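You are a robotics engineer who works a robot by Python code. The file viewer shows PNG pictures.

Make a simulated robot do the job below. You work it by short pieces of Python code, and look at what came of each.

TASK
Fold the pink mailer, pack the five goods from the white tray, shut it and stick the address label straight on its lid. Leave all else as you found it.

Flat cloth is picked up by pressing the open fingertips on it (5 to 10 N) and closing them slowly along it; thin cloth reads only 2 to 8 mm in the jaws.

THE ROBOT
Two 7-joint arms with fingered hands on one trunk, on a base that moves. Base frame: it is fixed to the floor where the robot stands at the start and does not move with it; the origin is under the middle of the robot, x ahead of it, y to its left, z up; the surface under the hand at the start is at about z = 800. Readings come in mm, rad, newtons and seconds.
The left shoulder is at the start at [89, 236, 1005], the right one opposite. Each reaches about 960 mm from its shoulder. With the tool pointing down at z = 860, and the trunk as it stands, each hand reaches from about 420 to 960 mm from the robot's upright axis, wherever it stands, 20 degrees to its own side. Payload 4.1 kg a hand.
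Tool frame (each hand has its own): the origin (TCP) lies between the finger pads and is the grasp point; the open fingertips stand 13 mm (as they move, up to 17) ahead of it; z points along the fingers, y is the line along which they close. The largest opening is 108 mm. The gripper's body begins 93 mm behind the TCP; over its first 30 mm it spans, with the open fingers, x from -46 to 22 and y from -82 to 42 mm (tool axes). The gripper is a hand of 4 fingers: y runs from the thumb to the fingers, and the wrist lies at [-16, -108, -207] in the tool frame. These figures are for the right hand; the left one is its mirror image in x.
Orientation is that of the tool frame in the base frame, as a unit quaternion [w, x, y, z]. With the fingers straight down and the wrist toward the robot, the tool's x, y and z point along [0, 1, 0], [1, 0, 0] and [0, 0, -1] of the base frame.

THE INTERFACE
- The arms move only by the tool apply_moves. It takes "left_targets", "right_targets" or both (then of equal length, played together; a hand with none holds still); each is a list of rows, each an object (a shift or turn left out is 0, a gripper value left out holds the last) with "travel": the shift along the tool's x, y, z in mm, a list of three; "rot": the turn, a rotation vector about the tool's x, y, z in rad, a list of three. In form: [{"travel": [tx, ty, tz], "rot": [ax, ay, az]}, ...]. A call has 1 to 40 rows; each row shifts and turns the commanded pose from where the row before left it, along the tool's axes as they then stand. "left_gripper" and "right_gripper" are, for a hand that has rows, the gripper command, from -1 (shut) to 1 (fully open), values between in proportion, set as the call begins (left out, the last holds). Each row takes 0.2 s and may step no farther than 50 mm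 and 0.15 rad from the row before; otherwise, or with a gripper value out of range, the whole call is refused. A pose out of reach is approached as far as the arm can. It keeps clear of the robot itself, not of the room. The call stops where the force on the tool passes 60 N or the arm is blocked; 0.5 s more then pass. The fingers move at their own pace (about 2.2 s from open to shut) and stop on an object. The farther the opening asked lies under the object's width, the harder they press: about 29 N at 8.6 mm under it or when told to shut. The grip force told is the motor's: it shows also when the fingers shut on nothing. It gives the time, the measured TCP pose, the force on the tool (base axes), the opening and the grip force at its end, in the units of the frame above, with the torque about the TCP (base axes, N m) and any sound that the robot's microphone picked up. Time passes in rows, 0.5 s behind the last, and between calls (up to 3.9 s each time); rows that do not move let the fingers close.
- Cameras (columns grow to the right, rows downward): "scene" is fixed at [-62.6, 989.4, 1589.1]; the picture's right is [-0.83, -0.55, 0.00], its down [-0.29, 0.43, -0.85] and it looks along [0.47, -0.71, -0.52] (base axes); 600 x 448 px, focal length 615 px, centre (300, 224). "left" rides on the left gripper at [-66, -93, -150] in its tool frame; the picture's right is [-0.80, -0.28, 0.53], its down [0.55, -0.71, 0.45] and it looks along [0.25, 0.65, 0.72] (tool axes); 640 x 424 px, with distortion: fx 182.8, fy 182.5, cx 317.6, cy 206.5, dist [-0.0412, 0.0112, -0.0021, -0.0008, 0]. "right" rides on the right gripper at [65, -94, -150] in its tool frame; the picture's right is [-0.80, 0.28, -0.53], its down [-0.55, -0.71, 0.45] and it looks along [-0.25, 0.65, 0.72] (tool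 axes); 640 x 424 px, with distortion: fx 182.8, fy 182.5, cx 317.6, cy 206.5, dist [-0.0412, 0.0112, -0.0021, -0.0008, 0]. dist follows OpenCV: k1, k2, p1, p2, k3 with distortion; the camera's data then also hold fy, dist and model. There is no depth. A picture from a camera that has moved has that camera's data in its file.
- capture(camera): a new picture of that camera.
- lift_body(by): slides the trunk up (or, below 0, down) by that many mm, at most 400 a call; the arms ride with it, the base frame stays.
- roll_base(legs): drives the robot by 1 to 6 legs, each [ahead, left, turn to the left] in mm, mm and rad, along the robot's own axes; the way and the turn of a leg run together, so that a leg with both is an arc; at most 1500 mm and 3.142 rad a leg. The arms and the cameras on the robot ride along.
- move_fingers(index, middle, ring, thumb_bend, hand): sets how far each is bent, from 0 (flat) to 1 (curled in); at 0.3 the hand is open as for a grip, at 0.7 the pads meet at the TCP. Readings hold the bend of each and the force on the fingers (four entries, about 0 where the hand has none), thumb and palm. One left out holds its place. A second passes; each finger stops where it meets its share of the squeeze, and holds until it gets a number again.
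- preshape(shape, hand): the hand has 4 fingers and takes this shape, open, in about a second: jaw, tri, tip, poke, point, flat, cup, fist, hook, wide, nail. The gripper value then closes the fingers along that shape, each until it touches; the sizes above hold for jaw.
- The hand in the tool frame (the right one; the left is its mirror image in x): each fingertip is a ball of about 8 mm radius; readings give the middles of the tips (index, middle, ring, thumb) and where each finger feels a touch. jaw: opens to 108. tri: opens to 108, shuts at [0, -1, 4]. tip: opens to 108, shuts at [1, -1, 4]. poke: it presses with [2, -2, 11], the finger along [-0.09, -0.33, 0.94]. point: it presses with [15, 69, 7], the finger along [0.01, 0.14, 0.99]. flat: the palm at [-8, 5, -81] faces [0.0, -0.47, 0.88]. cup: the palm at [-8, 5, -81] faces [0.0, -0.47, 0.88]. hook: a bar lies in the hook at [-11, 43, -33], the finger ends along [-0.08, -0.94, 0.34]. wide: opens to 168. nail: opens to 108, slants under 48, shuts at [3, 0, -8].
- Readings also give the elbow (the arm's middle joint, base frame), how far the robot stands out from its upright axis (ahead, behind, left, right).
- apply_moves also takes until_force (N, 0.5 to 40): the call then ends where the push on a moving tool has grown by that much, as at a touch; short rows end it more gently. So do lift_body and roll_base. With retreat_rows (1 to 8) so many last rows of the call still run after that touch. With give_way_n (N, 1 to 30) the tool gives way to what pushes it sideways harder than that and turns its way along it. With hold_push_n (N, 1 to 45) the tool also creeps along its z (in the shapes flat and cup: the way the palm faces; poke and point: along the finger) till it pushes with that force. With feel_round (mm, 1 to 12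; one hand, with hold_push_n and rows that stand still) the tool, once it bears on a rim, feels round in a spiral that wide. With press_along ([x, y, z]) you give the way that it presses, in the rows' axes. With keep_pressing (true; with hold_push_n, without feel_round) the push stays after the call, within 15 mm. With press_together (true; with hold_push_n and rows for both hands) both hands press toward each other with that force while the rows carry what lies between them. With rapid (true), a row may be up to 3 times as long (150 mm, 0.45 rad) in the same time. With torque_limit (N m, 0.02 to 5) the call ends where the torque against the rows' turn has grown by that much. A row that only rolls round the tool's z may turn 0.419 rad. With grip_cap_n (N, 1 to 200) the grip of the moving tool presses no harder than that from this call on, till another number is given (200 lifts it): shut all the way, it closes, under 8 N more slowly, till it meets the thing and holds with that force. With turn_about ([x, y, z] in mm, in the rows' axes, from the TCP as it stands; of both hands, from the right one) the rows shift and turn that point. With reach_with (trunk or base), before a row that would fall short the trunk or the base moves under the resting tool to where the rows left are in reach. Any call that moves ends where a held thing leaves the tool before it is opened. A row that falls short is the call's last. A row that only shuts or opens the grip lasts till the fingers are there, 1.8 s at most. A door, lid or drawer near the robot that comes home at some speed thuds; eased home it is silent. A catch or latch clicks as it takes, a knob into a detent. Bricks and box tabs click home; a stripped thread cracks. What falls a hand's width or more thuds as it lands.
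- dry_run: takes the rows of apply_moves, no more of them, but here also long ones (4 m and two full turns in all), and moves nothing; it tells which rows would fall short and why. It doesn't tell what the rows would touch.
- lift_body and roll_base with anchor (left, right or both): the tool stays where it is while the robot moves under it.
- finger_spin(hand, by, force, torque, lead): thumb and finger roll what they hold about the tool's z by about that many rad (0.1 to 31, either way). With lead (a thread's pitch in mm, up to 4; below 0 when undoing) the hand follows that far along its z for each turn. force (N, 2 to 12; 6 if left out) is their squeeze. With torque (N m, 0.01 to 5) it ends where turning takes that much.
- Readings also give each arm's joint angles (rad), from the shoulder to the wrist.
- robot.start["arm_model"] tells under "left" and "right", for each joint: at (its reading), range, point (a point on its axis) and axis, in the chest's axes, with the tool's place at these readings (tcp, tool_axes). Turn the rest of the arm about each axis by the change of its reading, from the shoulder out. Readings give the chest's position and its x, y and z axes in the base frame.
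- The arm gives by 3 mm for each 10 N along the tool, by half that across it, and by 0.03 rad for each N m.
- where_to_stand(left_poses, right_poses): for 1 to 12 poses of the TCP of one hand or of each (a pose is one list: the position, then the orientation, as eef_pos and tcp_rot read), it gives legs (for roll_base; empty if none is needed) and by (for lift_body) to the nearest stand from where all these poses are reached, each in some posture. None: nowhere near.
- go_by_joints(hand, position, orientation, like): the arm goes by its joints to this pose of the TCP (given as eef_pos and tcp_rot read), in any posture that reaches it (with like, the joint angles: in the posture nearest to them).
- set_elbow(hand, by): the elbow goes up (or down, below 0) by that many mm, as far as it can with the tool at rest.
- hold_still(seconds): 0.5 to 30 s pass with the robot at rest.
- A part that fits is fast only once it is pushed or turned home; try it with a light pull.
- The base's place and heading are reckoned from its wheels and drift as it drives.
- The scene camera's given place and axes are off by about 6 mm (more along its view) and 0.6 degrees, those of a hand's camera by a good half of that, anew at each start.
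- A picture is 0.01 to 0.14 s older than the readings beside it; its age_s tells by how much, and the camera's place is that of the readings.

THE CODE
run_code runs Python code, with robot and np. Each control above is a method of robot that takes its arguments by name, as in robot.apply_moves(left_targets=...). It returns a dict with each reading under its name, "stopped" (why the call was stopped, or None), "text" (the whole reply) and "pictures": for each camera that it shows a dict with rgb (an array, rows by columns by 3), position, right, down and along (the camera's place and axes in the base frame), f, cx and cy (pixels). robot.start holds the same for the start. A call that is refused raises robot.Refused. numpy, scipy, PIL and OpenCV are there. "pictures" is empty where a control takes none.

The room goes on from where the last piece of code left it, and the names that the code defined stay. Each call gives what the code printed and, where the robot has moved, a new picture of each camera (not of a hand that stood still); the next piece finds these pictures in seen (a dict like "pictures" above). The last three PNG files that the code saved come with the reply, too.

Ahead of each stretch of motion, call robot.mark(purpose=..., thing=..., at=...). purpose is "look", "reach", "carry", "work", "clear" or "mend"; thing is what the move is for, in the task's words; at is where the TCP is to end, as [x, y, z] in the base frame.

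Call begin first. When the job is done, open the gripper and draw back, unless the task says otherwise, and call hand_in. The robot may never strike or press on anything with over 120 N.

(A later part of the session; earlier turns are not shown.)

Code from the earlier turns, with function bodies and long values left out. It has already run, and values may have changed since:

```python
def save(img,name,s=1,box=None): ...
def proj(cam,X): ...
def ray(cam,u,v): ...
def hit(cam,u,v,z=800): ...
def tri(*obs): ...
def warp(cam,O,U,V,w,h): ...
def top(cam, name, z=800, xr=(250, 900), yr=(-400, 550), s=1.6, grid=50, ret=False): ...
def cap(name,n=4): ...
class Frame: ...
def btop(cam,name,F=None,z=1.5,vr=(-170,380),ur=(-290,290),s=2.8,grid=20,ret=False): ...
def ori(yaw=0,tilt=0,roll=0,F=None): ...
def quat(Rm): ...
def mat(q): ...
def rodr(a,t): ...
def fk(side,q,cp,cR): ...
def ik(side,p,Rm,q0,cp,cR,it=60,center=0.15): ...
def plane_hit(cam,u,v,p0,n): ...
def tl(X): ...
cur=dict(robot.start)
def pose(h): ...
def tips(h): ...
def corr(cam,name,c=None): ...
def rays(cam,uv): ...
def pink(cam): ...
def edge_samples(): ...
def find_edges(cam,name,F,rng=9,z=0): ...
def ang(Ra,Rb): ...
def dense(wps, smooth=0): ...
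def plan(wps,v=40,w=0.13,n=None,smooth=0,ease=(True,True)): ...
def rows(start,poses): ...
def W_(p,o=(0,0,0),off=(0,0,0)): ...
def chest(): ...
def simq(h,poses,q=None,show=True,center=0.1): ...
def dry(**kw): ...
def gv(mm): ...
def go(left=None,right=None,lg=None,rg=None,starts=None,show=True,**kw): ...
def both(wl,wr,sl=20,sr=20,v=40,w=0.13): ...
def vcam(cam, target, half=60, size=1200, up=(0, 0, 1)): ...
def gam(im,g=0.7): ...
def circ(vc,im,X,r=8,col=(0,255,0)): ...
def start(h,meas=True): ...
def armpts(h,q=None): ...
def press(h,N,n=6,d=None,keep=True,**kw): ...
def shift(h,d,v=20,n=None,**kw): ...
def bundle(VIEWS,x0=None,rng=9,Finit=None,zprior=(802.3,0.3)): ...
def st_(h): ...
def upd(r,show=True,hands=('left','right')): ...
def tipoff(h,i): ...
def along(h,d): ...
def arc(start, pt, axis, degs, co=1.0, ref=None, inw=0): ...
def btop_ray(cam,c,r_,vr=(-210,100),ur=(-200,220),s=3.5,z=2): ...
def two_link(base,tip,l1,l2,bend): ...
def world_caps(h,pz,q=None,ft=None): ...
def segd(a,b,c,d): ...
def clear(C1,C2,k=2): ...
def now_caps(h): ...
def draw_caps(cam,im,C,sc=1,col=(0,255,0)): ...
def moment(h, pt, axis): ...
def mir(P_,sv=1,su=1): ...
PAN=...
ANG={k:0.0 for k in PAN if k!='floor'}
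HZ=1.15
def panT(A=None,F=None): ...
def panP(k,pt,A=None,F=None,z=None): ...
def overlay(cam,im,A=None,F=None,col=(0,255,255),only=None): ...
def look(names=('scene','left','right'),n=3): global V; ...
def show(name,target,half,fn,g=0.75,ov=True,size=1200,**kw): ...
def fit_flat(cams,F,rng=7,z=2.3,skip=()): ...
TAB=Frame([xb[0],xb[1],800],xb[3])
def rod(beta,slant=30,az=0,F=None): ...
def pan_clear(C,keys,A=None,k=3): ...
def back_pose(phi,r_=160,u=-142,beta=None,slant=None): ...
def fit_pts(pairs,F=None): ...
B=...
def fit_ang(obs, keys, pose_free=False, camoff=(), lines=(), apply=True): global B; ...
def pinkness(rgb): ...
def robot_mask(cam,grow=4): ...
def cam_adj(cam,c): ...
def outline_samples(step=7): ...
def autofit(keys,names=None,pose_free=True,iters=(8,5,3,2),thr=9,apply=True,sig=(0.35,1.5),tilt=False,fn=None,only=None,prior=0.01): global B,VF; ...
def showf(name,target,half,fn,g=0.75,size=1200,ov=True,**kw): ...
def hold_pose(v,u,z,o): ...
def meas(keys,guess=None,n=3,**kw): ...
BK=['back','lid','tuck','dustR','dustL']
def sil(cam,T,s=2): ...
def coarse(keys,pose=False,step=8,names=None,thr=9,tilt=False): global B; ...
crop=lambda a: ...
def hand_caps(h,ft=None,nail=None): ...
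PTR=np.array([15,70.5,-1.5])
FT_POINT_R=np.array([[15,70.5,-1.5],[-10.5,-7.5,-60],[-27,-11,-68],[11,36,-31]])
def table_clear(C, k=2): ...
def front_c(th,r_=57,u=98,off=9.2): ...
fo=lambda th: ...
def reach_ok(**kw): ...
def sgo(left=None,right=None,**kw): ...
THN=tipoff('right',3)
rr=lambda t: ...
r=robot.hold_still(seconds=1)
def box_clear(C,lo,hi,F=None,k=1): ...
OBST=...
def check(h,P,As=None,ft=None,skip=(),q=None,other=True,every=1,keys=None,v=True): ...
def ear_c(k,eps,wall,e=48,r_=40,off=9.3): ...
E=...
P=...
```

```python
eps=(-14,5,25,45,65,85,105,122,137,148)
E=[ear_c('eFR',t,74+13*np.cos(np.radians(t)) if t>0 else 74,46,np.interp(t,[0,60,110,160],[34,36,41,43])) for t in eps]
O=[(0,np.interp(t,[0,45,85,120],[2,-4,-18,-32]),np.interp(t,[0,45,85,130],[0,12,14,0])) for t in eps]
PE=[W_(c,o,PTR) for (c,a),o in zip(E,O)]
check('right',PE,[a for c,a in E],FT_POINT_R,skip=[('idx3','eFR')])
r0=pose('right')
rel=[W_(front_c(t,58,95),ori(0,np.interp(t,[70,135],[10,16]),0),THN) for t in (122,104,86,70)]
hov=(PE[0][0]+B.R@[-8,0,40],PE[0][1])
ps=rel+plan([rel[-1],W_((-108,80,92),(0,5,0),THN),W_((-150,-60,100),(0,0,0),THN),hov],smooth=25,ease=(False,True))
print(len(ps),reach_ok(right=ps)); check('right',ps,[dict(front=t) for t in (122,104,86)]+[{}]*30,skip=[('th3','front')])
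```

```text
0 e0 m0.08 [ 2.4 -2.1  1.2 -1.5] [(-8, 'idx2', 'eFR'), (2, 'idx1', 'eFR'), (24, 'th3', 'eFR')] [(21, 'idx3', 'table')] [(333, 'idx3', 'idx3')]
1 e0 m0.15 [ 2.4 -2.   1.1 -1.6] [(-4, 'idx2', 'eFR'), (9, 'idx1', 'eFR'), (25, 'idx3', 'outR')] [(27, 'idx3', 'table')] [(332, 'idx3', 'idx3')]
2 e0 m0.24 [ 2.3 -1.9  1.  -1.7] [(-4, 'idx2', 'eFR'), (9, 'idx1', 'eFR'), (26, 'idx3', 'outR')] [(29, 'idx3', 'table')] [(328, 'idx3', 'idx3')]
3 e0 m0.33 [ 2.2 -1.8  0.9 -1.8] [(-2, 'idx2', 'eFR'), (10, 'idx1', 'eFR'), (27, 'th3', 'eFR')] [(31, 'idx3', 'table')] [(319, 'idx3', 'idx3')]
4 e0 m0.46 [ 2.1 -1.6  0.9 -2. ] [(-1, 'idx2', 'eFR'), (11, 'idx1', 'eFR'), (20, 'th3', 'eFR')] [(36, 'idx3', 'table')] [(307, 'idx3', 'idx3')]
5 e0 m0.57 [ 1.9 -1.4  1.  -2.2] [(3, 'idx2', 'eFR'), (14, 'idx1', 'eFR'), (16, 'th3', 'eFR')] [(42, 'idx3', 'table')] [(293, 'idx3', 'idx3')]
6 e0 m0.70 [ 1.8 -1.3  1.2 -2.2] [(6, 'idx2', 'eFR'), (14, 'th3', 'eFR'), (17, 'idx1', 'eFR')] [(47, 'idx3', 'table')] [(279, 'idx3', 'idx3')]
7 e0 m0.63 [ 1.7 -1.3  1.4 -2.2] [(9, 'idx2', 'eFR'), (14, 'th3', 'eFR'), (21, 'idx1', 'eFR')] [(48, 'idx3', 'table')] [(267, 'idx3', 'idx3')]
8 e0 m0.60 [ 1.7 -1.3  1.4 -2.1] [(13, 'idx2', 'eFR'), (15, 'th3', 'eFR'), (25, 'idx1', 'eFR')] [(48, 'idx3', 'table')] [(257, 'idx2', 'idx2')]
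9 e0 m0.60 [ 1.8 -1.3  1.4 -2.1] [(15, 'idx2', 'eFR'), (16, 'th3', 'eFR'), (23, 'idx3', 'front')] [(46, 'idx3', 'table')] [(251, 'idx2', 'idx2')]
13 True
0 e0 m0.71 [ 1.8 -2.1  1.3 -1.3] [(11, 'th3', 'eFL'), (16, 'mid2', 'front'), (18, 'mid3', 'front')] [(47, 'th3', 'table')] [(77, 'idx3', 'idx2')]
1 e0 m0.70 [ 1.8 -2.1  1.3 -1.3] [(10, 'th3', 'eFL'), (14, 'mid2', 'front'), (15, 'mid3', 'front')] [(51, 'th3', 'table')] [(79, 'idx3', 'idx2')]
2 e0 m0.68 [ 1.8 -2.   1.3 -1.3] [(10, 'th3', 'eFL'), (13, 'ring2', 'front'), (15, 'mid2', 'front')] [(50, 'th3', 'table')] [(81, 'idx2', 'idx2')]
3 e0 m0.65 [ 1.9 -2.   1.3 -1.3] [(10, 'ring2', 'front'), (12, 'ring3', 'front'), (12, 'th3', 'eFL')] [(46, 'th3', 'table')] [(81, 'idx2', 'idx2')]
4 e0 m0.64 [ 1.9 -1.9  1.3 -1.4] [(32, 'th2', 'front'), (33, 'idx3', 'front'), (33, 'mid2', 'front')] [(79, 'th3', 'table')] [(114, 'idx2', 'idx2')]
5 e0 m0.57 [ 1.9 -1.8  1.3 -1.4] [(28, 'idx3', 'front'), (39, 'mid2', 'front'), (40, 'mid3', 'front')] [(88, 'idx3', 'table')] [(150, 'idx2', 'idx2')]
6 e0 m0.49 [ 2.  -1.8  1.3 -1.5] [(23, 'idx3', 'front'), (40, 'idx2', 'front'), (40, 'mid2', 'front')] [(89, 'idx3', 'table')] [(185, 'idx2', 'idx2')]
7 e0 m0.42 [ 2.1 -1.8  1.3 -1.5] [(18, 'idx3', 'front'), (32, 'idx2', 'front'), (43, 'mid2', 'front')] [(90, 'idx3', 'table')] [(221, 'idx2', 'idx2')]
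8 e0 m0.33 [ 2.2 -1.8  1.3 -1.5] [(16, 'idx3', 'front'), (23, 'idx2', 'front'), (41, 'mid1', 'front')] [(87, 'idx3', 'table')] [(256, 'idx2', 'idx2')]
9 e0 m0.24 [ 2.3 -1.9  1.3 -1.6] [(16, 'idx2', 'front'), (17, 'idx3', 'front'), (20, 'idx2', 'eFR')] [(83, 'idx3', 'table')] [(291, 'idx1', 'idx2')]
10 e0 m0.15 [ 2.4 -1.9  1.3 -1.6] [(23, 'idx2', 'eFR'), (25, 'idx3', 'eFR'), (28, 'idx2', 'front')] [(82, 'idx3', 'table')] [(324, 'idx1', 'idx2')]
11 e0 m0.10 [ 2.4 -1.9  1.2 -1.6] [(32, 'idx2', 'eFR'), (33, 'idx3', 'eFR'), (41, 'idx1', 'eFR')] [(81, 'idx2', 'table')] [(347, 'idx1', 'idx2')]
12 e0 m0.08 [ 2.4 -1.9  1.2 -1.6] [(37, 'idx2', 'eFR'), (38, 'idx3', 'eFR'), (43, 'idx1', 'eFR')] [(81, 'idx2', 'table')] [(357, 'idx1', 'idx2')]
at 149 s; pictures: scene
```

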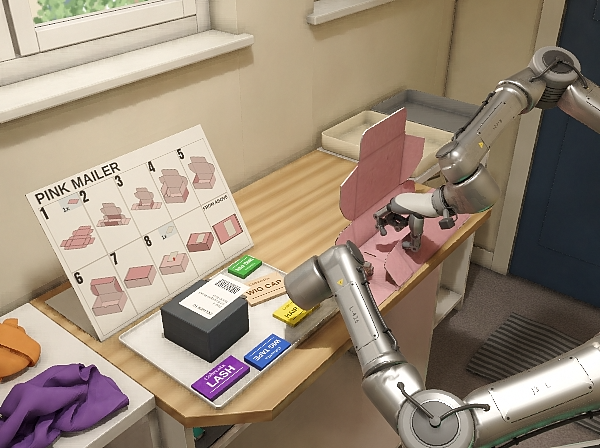

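```python
hov=W_((-128,-157,82),(0,-12,0),PTR)
ps=rel+plan([rel[-1],W_((-108,80,95),(0,3,0),THN),W_((-160,-60,105),(0,-6,0),THN),hov],smooth=25,ease=(False,True))
q,w=check('right',ps,[dict(front=t) for t in (122,104,86)]+[{}]*30,skip=[('th3','front')],v=False); print(w)
assert w>5
robot.mark(purpose='reach',thing='pink mailer',at=[float(a) for a in hov[0]])
r=sgo(right=ps); r=robot.preshape(shape='point',hand='right'); upd(r); print(cur['right_fingertips'])
ANG.update(front=73); look(n=3); coarse(['front'],step=2); autofit(BK+['front','eFL','eFR'],iters=(4,3,2)); print(TAB.inv(B.o),B.yaw-TAB.yaw)
va=showf('scene',(0,0,60),260,'a.png'); vb=showf('left',(-50,0,30),200,'b.png'); vc_=showf('right',(-50,-100,30),180,'c.png')
```

```text
10
t 152.4 stopped: None | 
  right box [-195.3 -170.3   92.6] F [ 0.7 -0.5 -0.3] w 39.4 g 0.1 ff [0.0, 0.1, 0.0, 0.0, 0.1, 0.0]
  tips [[-167.6, -169.1, 94.2], [-220.2, -171.6, 107.4]] touch None [] mean [0. 0. 0.]
   right rows 13 meas-aim [ 2.   1.7 -2.6] deg 0.14
t 154.0 stopped: None | 
  left box [  0.4 238.7 -19. ] F [-1.2 -2.  20.6] w 103.6 g 0.0 ff [20.7, 0.0, 0.0, 0.1, 0.0, 0.0]
  right box [-196.  -169.9   91.9] F [ 0.1 -0.2  0.1] w 0.0 g 0.0 ff [0.0, 0.0, 0.0, 0.1, 0.0, 0.1]
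  tips [[-3.0, 174.0, 6.6], [-7.3, 217.0, 20.8]] touch [[-15.1, 66.6, 3.8], None, None, None] [[-3.1, 174.1, 3.2]] mean [0. 0. 0.]
  tips [[-127.9, -154.0, 77.8], [-154.3, -157.7, 113.7]] touch None [] mean [0. 0. 0.]
[[15.9, 69.5, -0.3], [-11.3, -7.8, -54.9], [-27.3, -11.0, -62.2], [12.3, 36.2, -30.0]]
coarse [72.5]
{'back': (74.1, 0.8), 'lid': (18.6, 1.0), 'tuck': (-0.4, 0.9), 'dustR': (24.9, 0.9), 'dustL': (3.7, 0.7), 'front': (74.1, 0.4), 'eFL': (0.2, 0.5), 'eFR': (0.6, 0.8)} pose [-2.8  2.2 -0.1] n {'scene': 263, 'left': 198, 'right': 104} med 0.29
  cams {'scene': [-0.0, 0.0, 0.0, -0.0, 0.0, 0.1], 'left': [-0.2, 0.2, 0.1, -0.0, 0.0, -1.1], 'right': [0.1, 0.3, -0.0, 1.1, 0.0, -0.3]}
[-102.71287288    1.67717705    0.        ] 2.4539937454030056
at 154 s; pictures: scene, right, left, a.png, b.png, c.png
```

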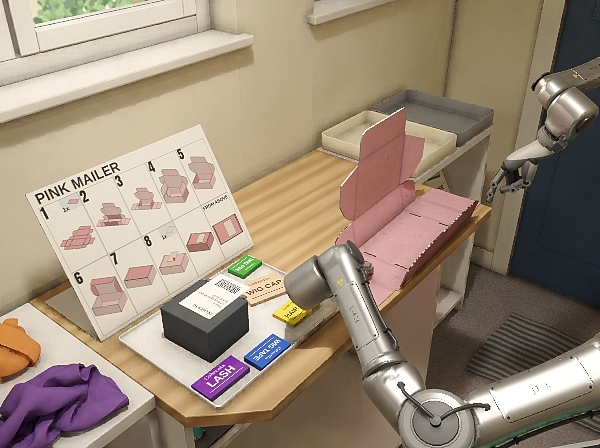

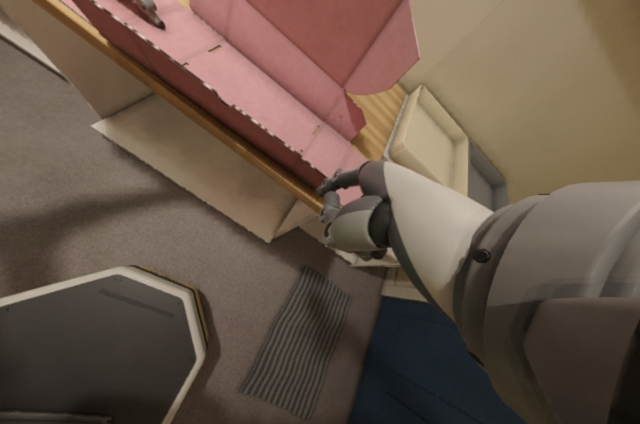

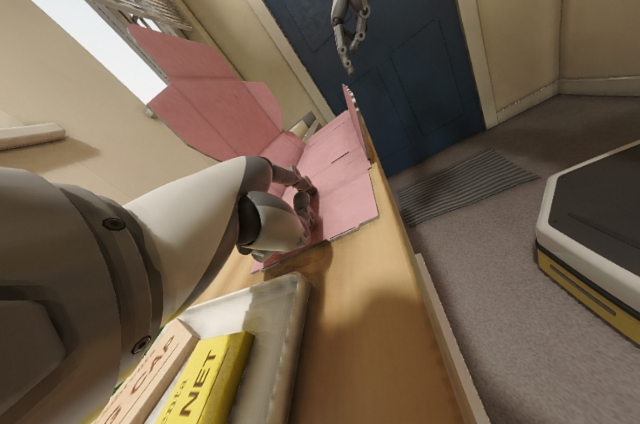

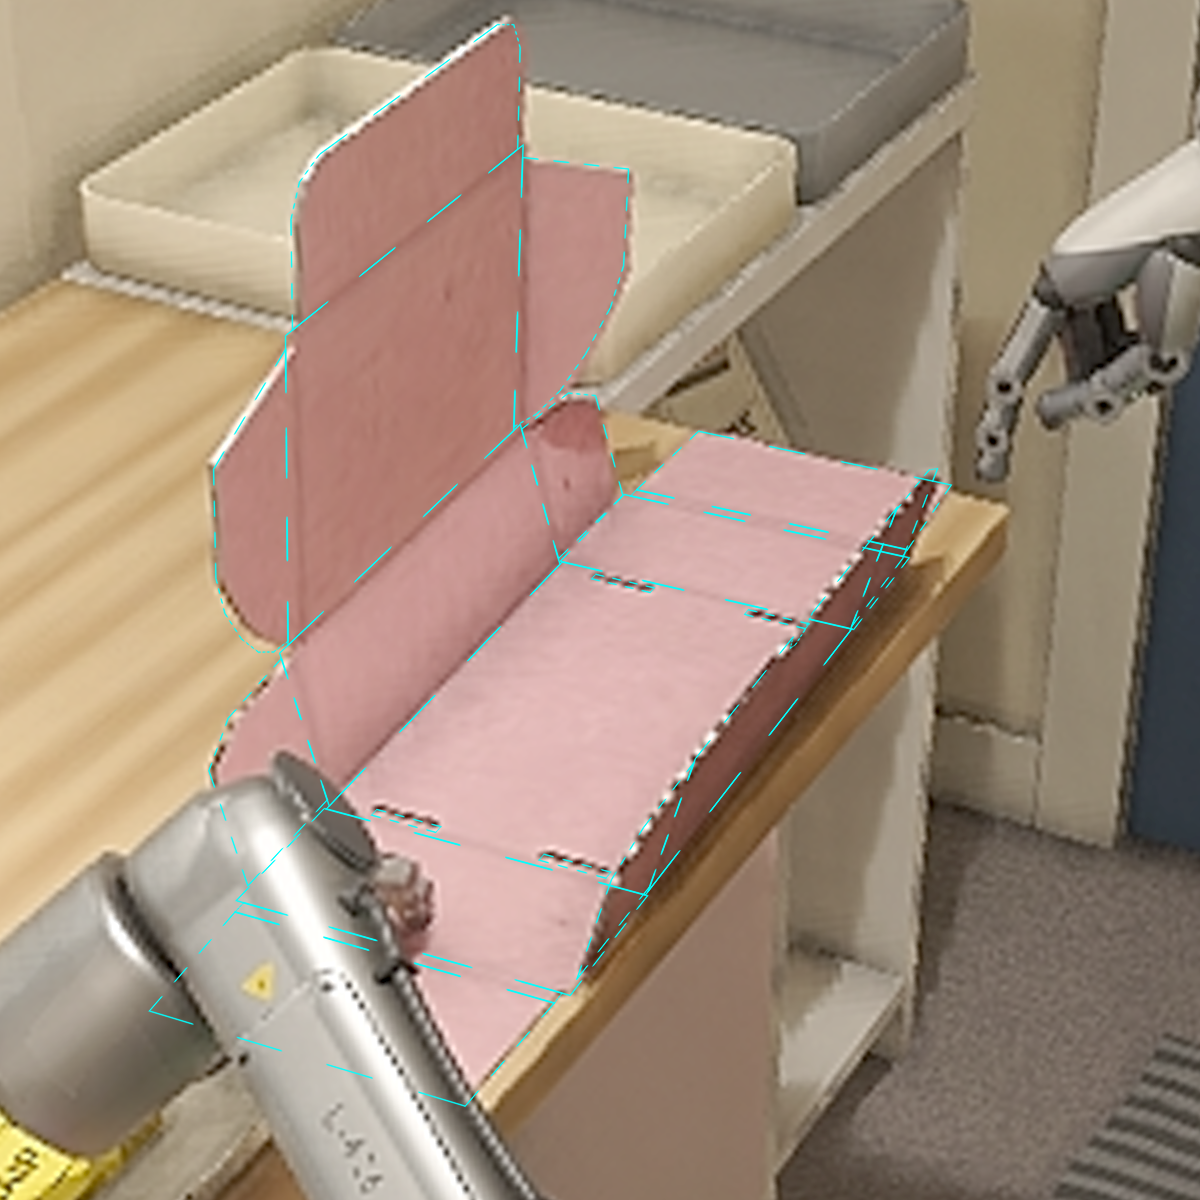

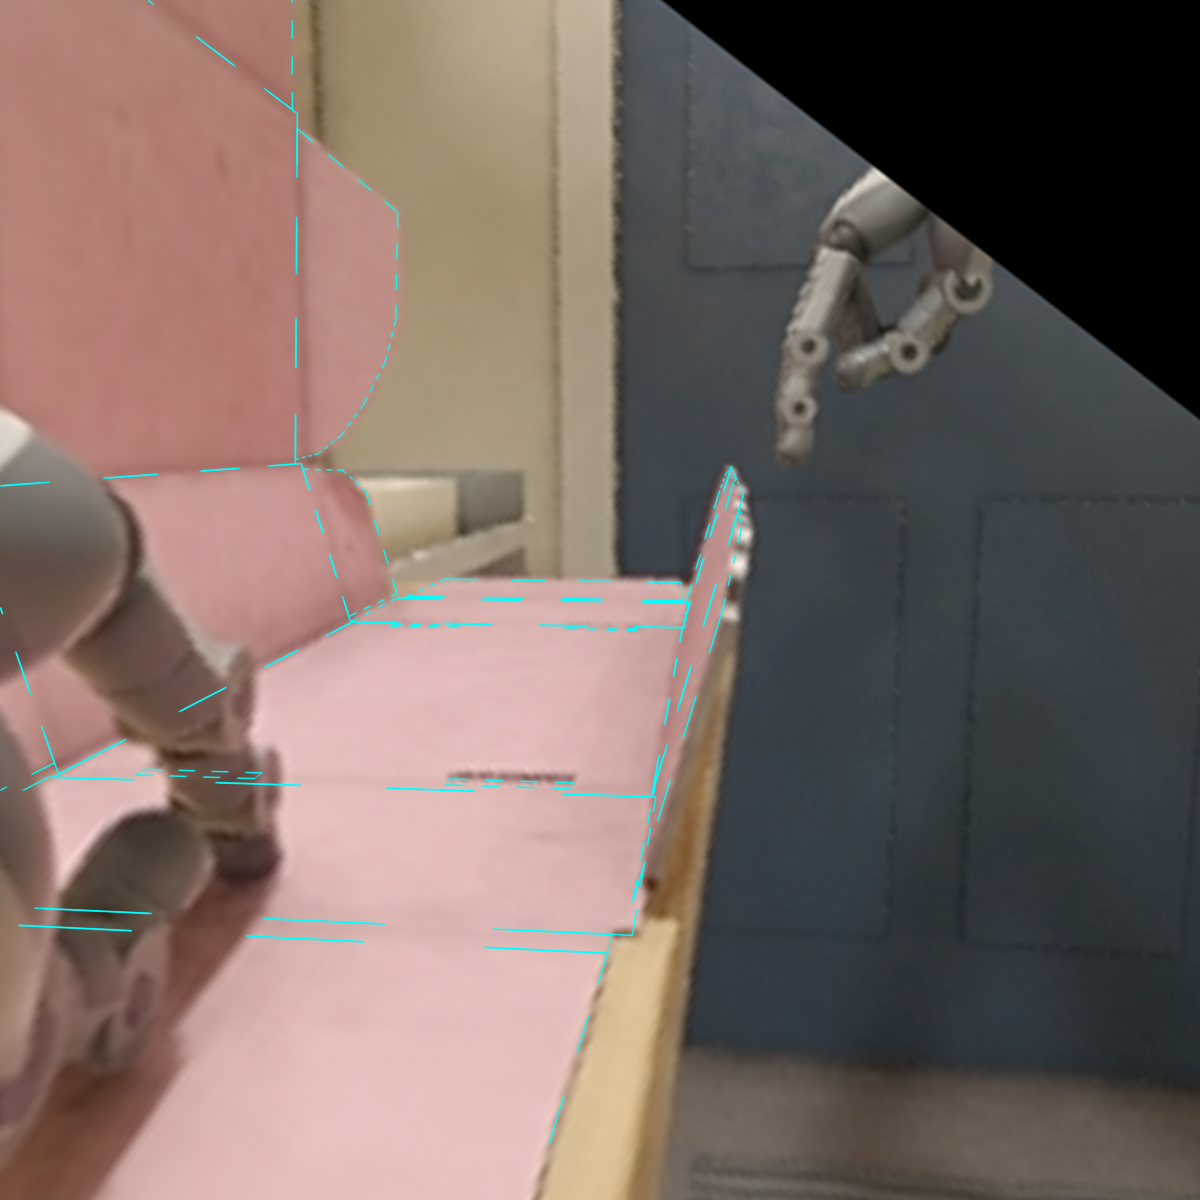

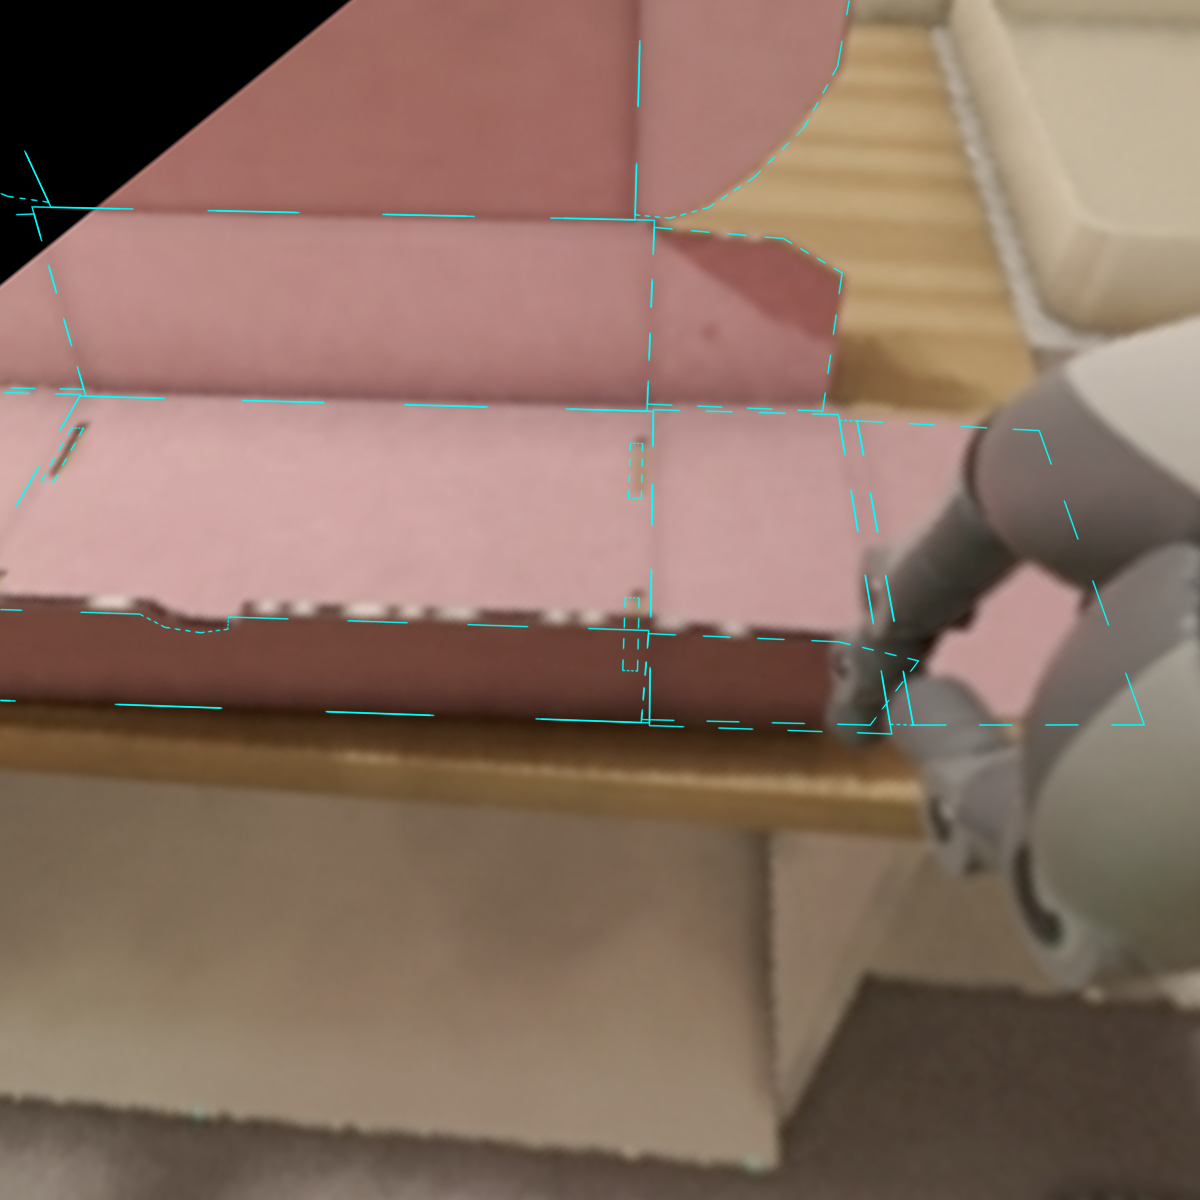

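```python
PTR=tipoff('right',0); FT_POINT_R=np.array(cur['right_fingertips'])
eps=(12,35,57,78,98,116,132,144,150,150)
E=[ear_c('eFR',t,74+14*np.cos(np.radians(t)),46,np.interp(t,[0,60,110,160],[35,37,41,43])) for t in eps]
O=[(0,np.interp(t,[0,45,85,120],[-10,-11,-20,-32]),np.interp(t,[0,45,85,130],[3,11,13,0])) for t in eps]
PE=[W_((-124,-157,55),(0,-11,0),PTR),W_((-110,-158,38),(0,-10,1),PTR)]+[W_(c,o,PTR) for (c,a),o in zip(E,O)]
PE=plan([pose('right')]+PE[:-1],v=30,w=0.1,smooth=0)+[PE[-1]]*2; print(len(PE))
robot.mark(purpose='work',thing='pink mailer',at=[float(a) for a in PE[-1][0]])
r=sgo(right=PE)
ANG.update(front=62,eFR=148); look(n=2); coarse(['front'],pose=True,step=2); autofit(['back','lid','front'],iters=(4,3,2)); print(TAB.inv(B.o),B.yaw-TAB.yaw)
va=showf('scene',(-50,-90,40),130,'a.png'); vb=showf('left',(-50,-90,40),130,'b.png'); vc_=showf('right',(-50,-80,30),130,'c.png')
```

```text
13
t 157.1 stopped: None | 
  right box [-126.5  -94.9   90.7] F [ 0.3 -1.3 -0.7] w 0.0 g 0.1 ff [0.8, 0.0, 0.0, 0.0, 0.1, 0.1]
  tips [[-68.9, -79.8, 54.3], [-80.4, -84.1, 97.4]] touch [[18.8, 64.4, 4.5], None, None, None] [[-74.2, -76.2, 52.8]] mean [ 0.5  -0.62  0.02]
   right rows 13 meas-aim [-0.7 -0.7  0.8] deg 0.16
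coarse [65.  1. -3.  1.]
{'back': (74.6, 0.6), 'lid': (18.0, 0.7), 'front': (62.5, 0.3)} pose [ 1.2  2.4 -0.2] n {'scene': 180, 'left': 195, 'right': 71} med 0.32
  cams {'scene': [-0.0, -0.0, -0.0, 0.0, 0.1, 0.0], 'left': [-0.2, 0.1, 0.1, -0.7, -0.1, -0.2], 'right': [0.1, 0.1, -0.0, 0.2, 0.5, -0.9]}
[-100.5496487     1.16393855    0.        ] 2.6776180921355026
at 157 s; pictures: scene, right, a.png, b.png, c.png
```

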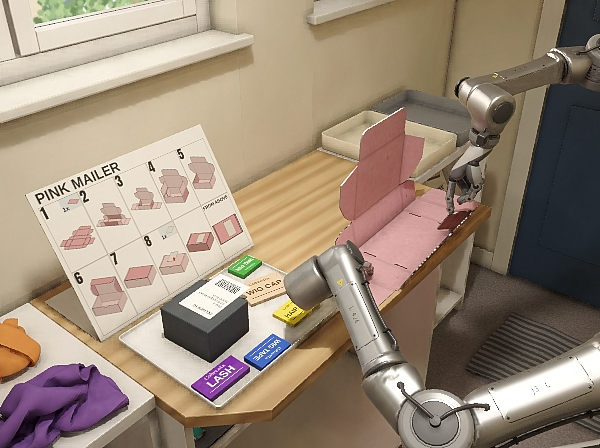

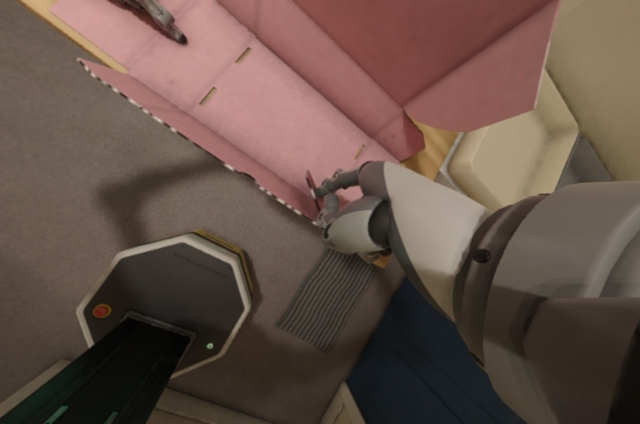

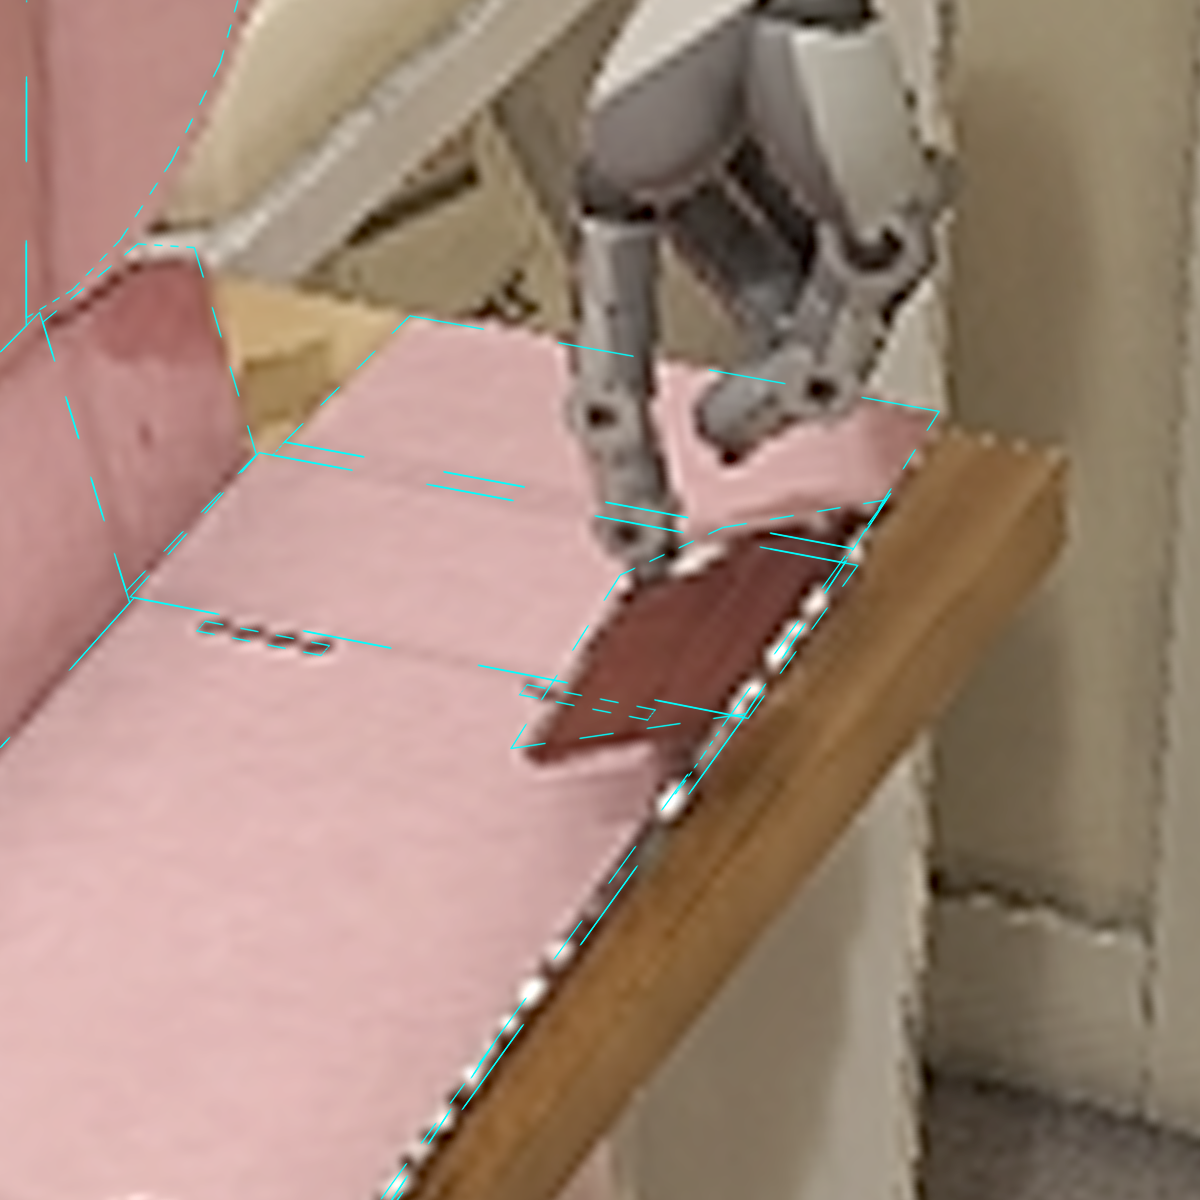

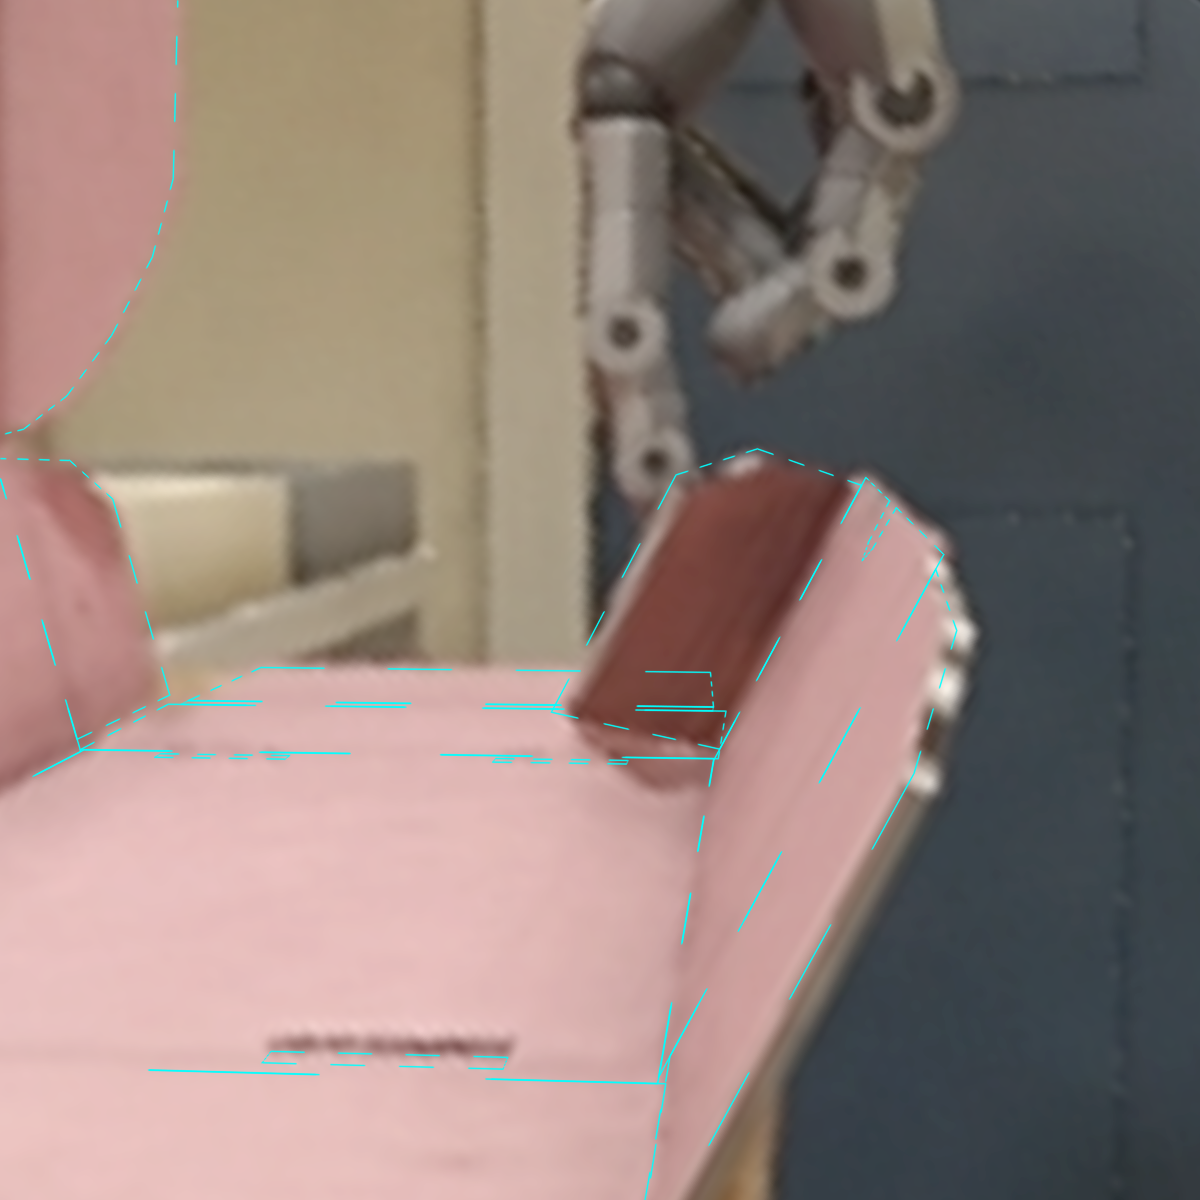

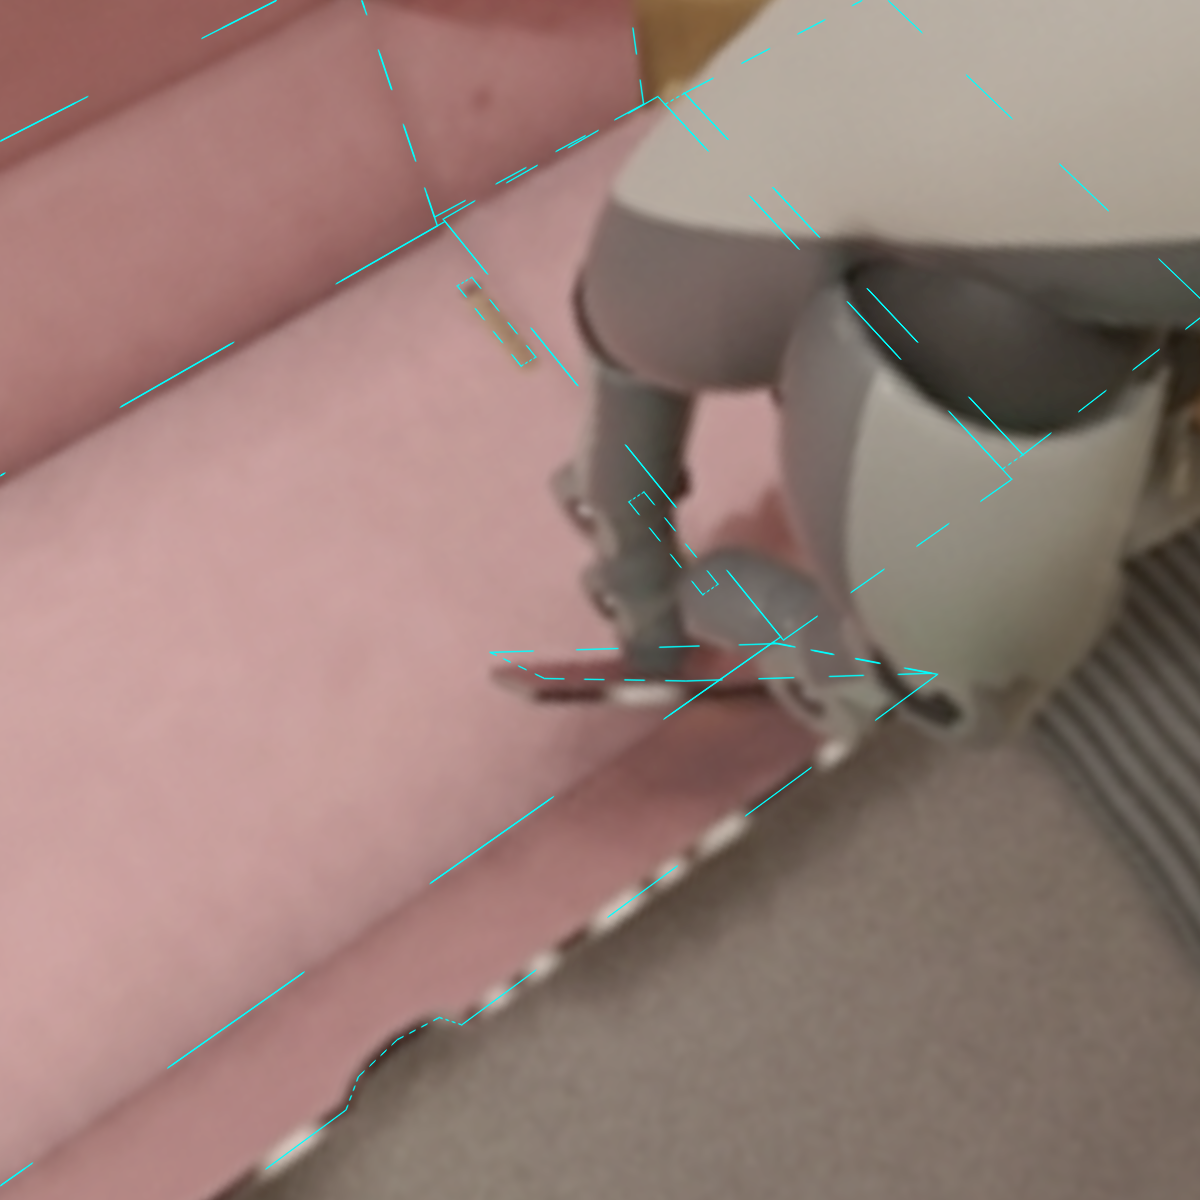

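```python
ANG.update(eFR=151)
c_now=B.inv(tips('right')[0]); c151,_=ear_c('eFR',151,62.5,46,43); print(c_now,c151)
c1=ear_c('eFR',158,61.5,46,43)[0]+c_now-c151; c2=ear_c('eFR',163.5,61,46,43)[0]+c_now-c151
PE=[W_(c,(0,-32,0),PTR) for c in (c1,c2,c2,c2)]
robot.mark(purpose='work',thing='pink mailer',at=[float(a) for a in PE[-1][0]])
r=sgo(right=PE)
ANG.update(front=61,eFR=163); look(n=2); autofit(['back','lid','front'],iters=(4,3,2)); print(TAB.inv(B.o),B.yaw-TAB.yaw)
vb=showf('left',(-70,-90,40),100,'b.png'); vc_=showf('right',(-70,-80,40),100,'c.png')
```

```text
[-71.36415542 -78.96291474  54.30330252] [-66.85883311 -77.77622294  53.3448799 ]
t 158.3 stopped: None | 
  right box [-137.3  -90.1   86.5] F [ 0.8 -0.5  0.2] w 103.8 g 0.1 ff [0.8, 0.0, 0.0, 0.1, 0.1, 0.0]
  tips [[-80.6, -74.7, 51.6], [-91.2, -79.3, 93.4]] touch [[17.0, 64.9, 5.0], None, None, None] [[-84.8, -73.1, 48.1]] mean [ 0.55 -0.77 -0.01]
   right rows 4 meas-aim [ 1.9 -1.  -0.4] deg 0.24
{'back': (73.3, 0.6), 'lid': (19.5, 0.7), 'front': (58.3, 0.3)} pose [-0.4 -0.8 -0.1] n {'scene': 228, 'left': 196, 'right': 67} med 0.31
  cams {'scene': [-0.0, -0.0, 0.0, -0.0, 0.1, 0.0], 'left': [-0.2, 0.1, 0.1, -0.0, 0.4, -0.5], 'right': [0.0, 0.1, -0.1, 0.7, 0.4, -0.7]}
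[-100.87499212    0.33609373    0.        ] 2.533108536173793
at 158 s; pictures: scene, right, b.png, c.png
```

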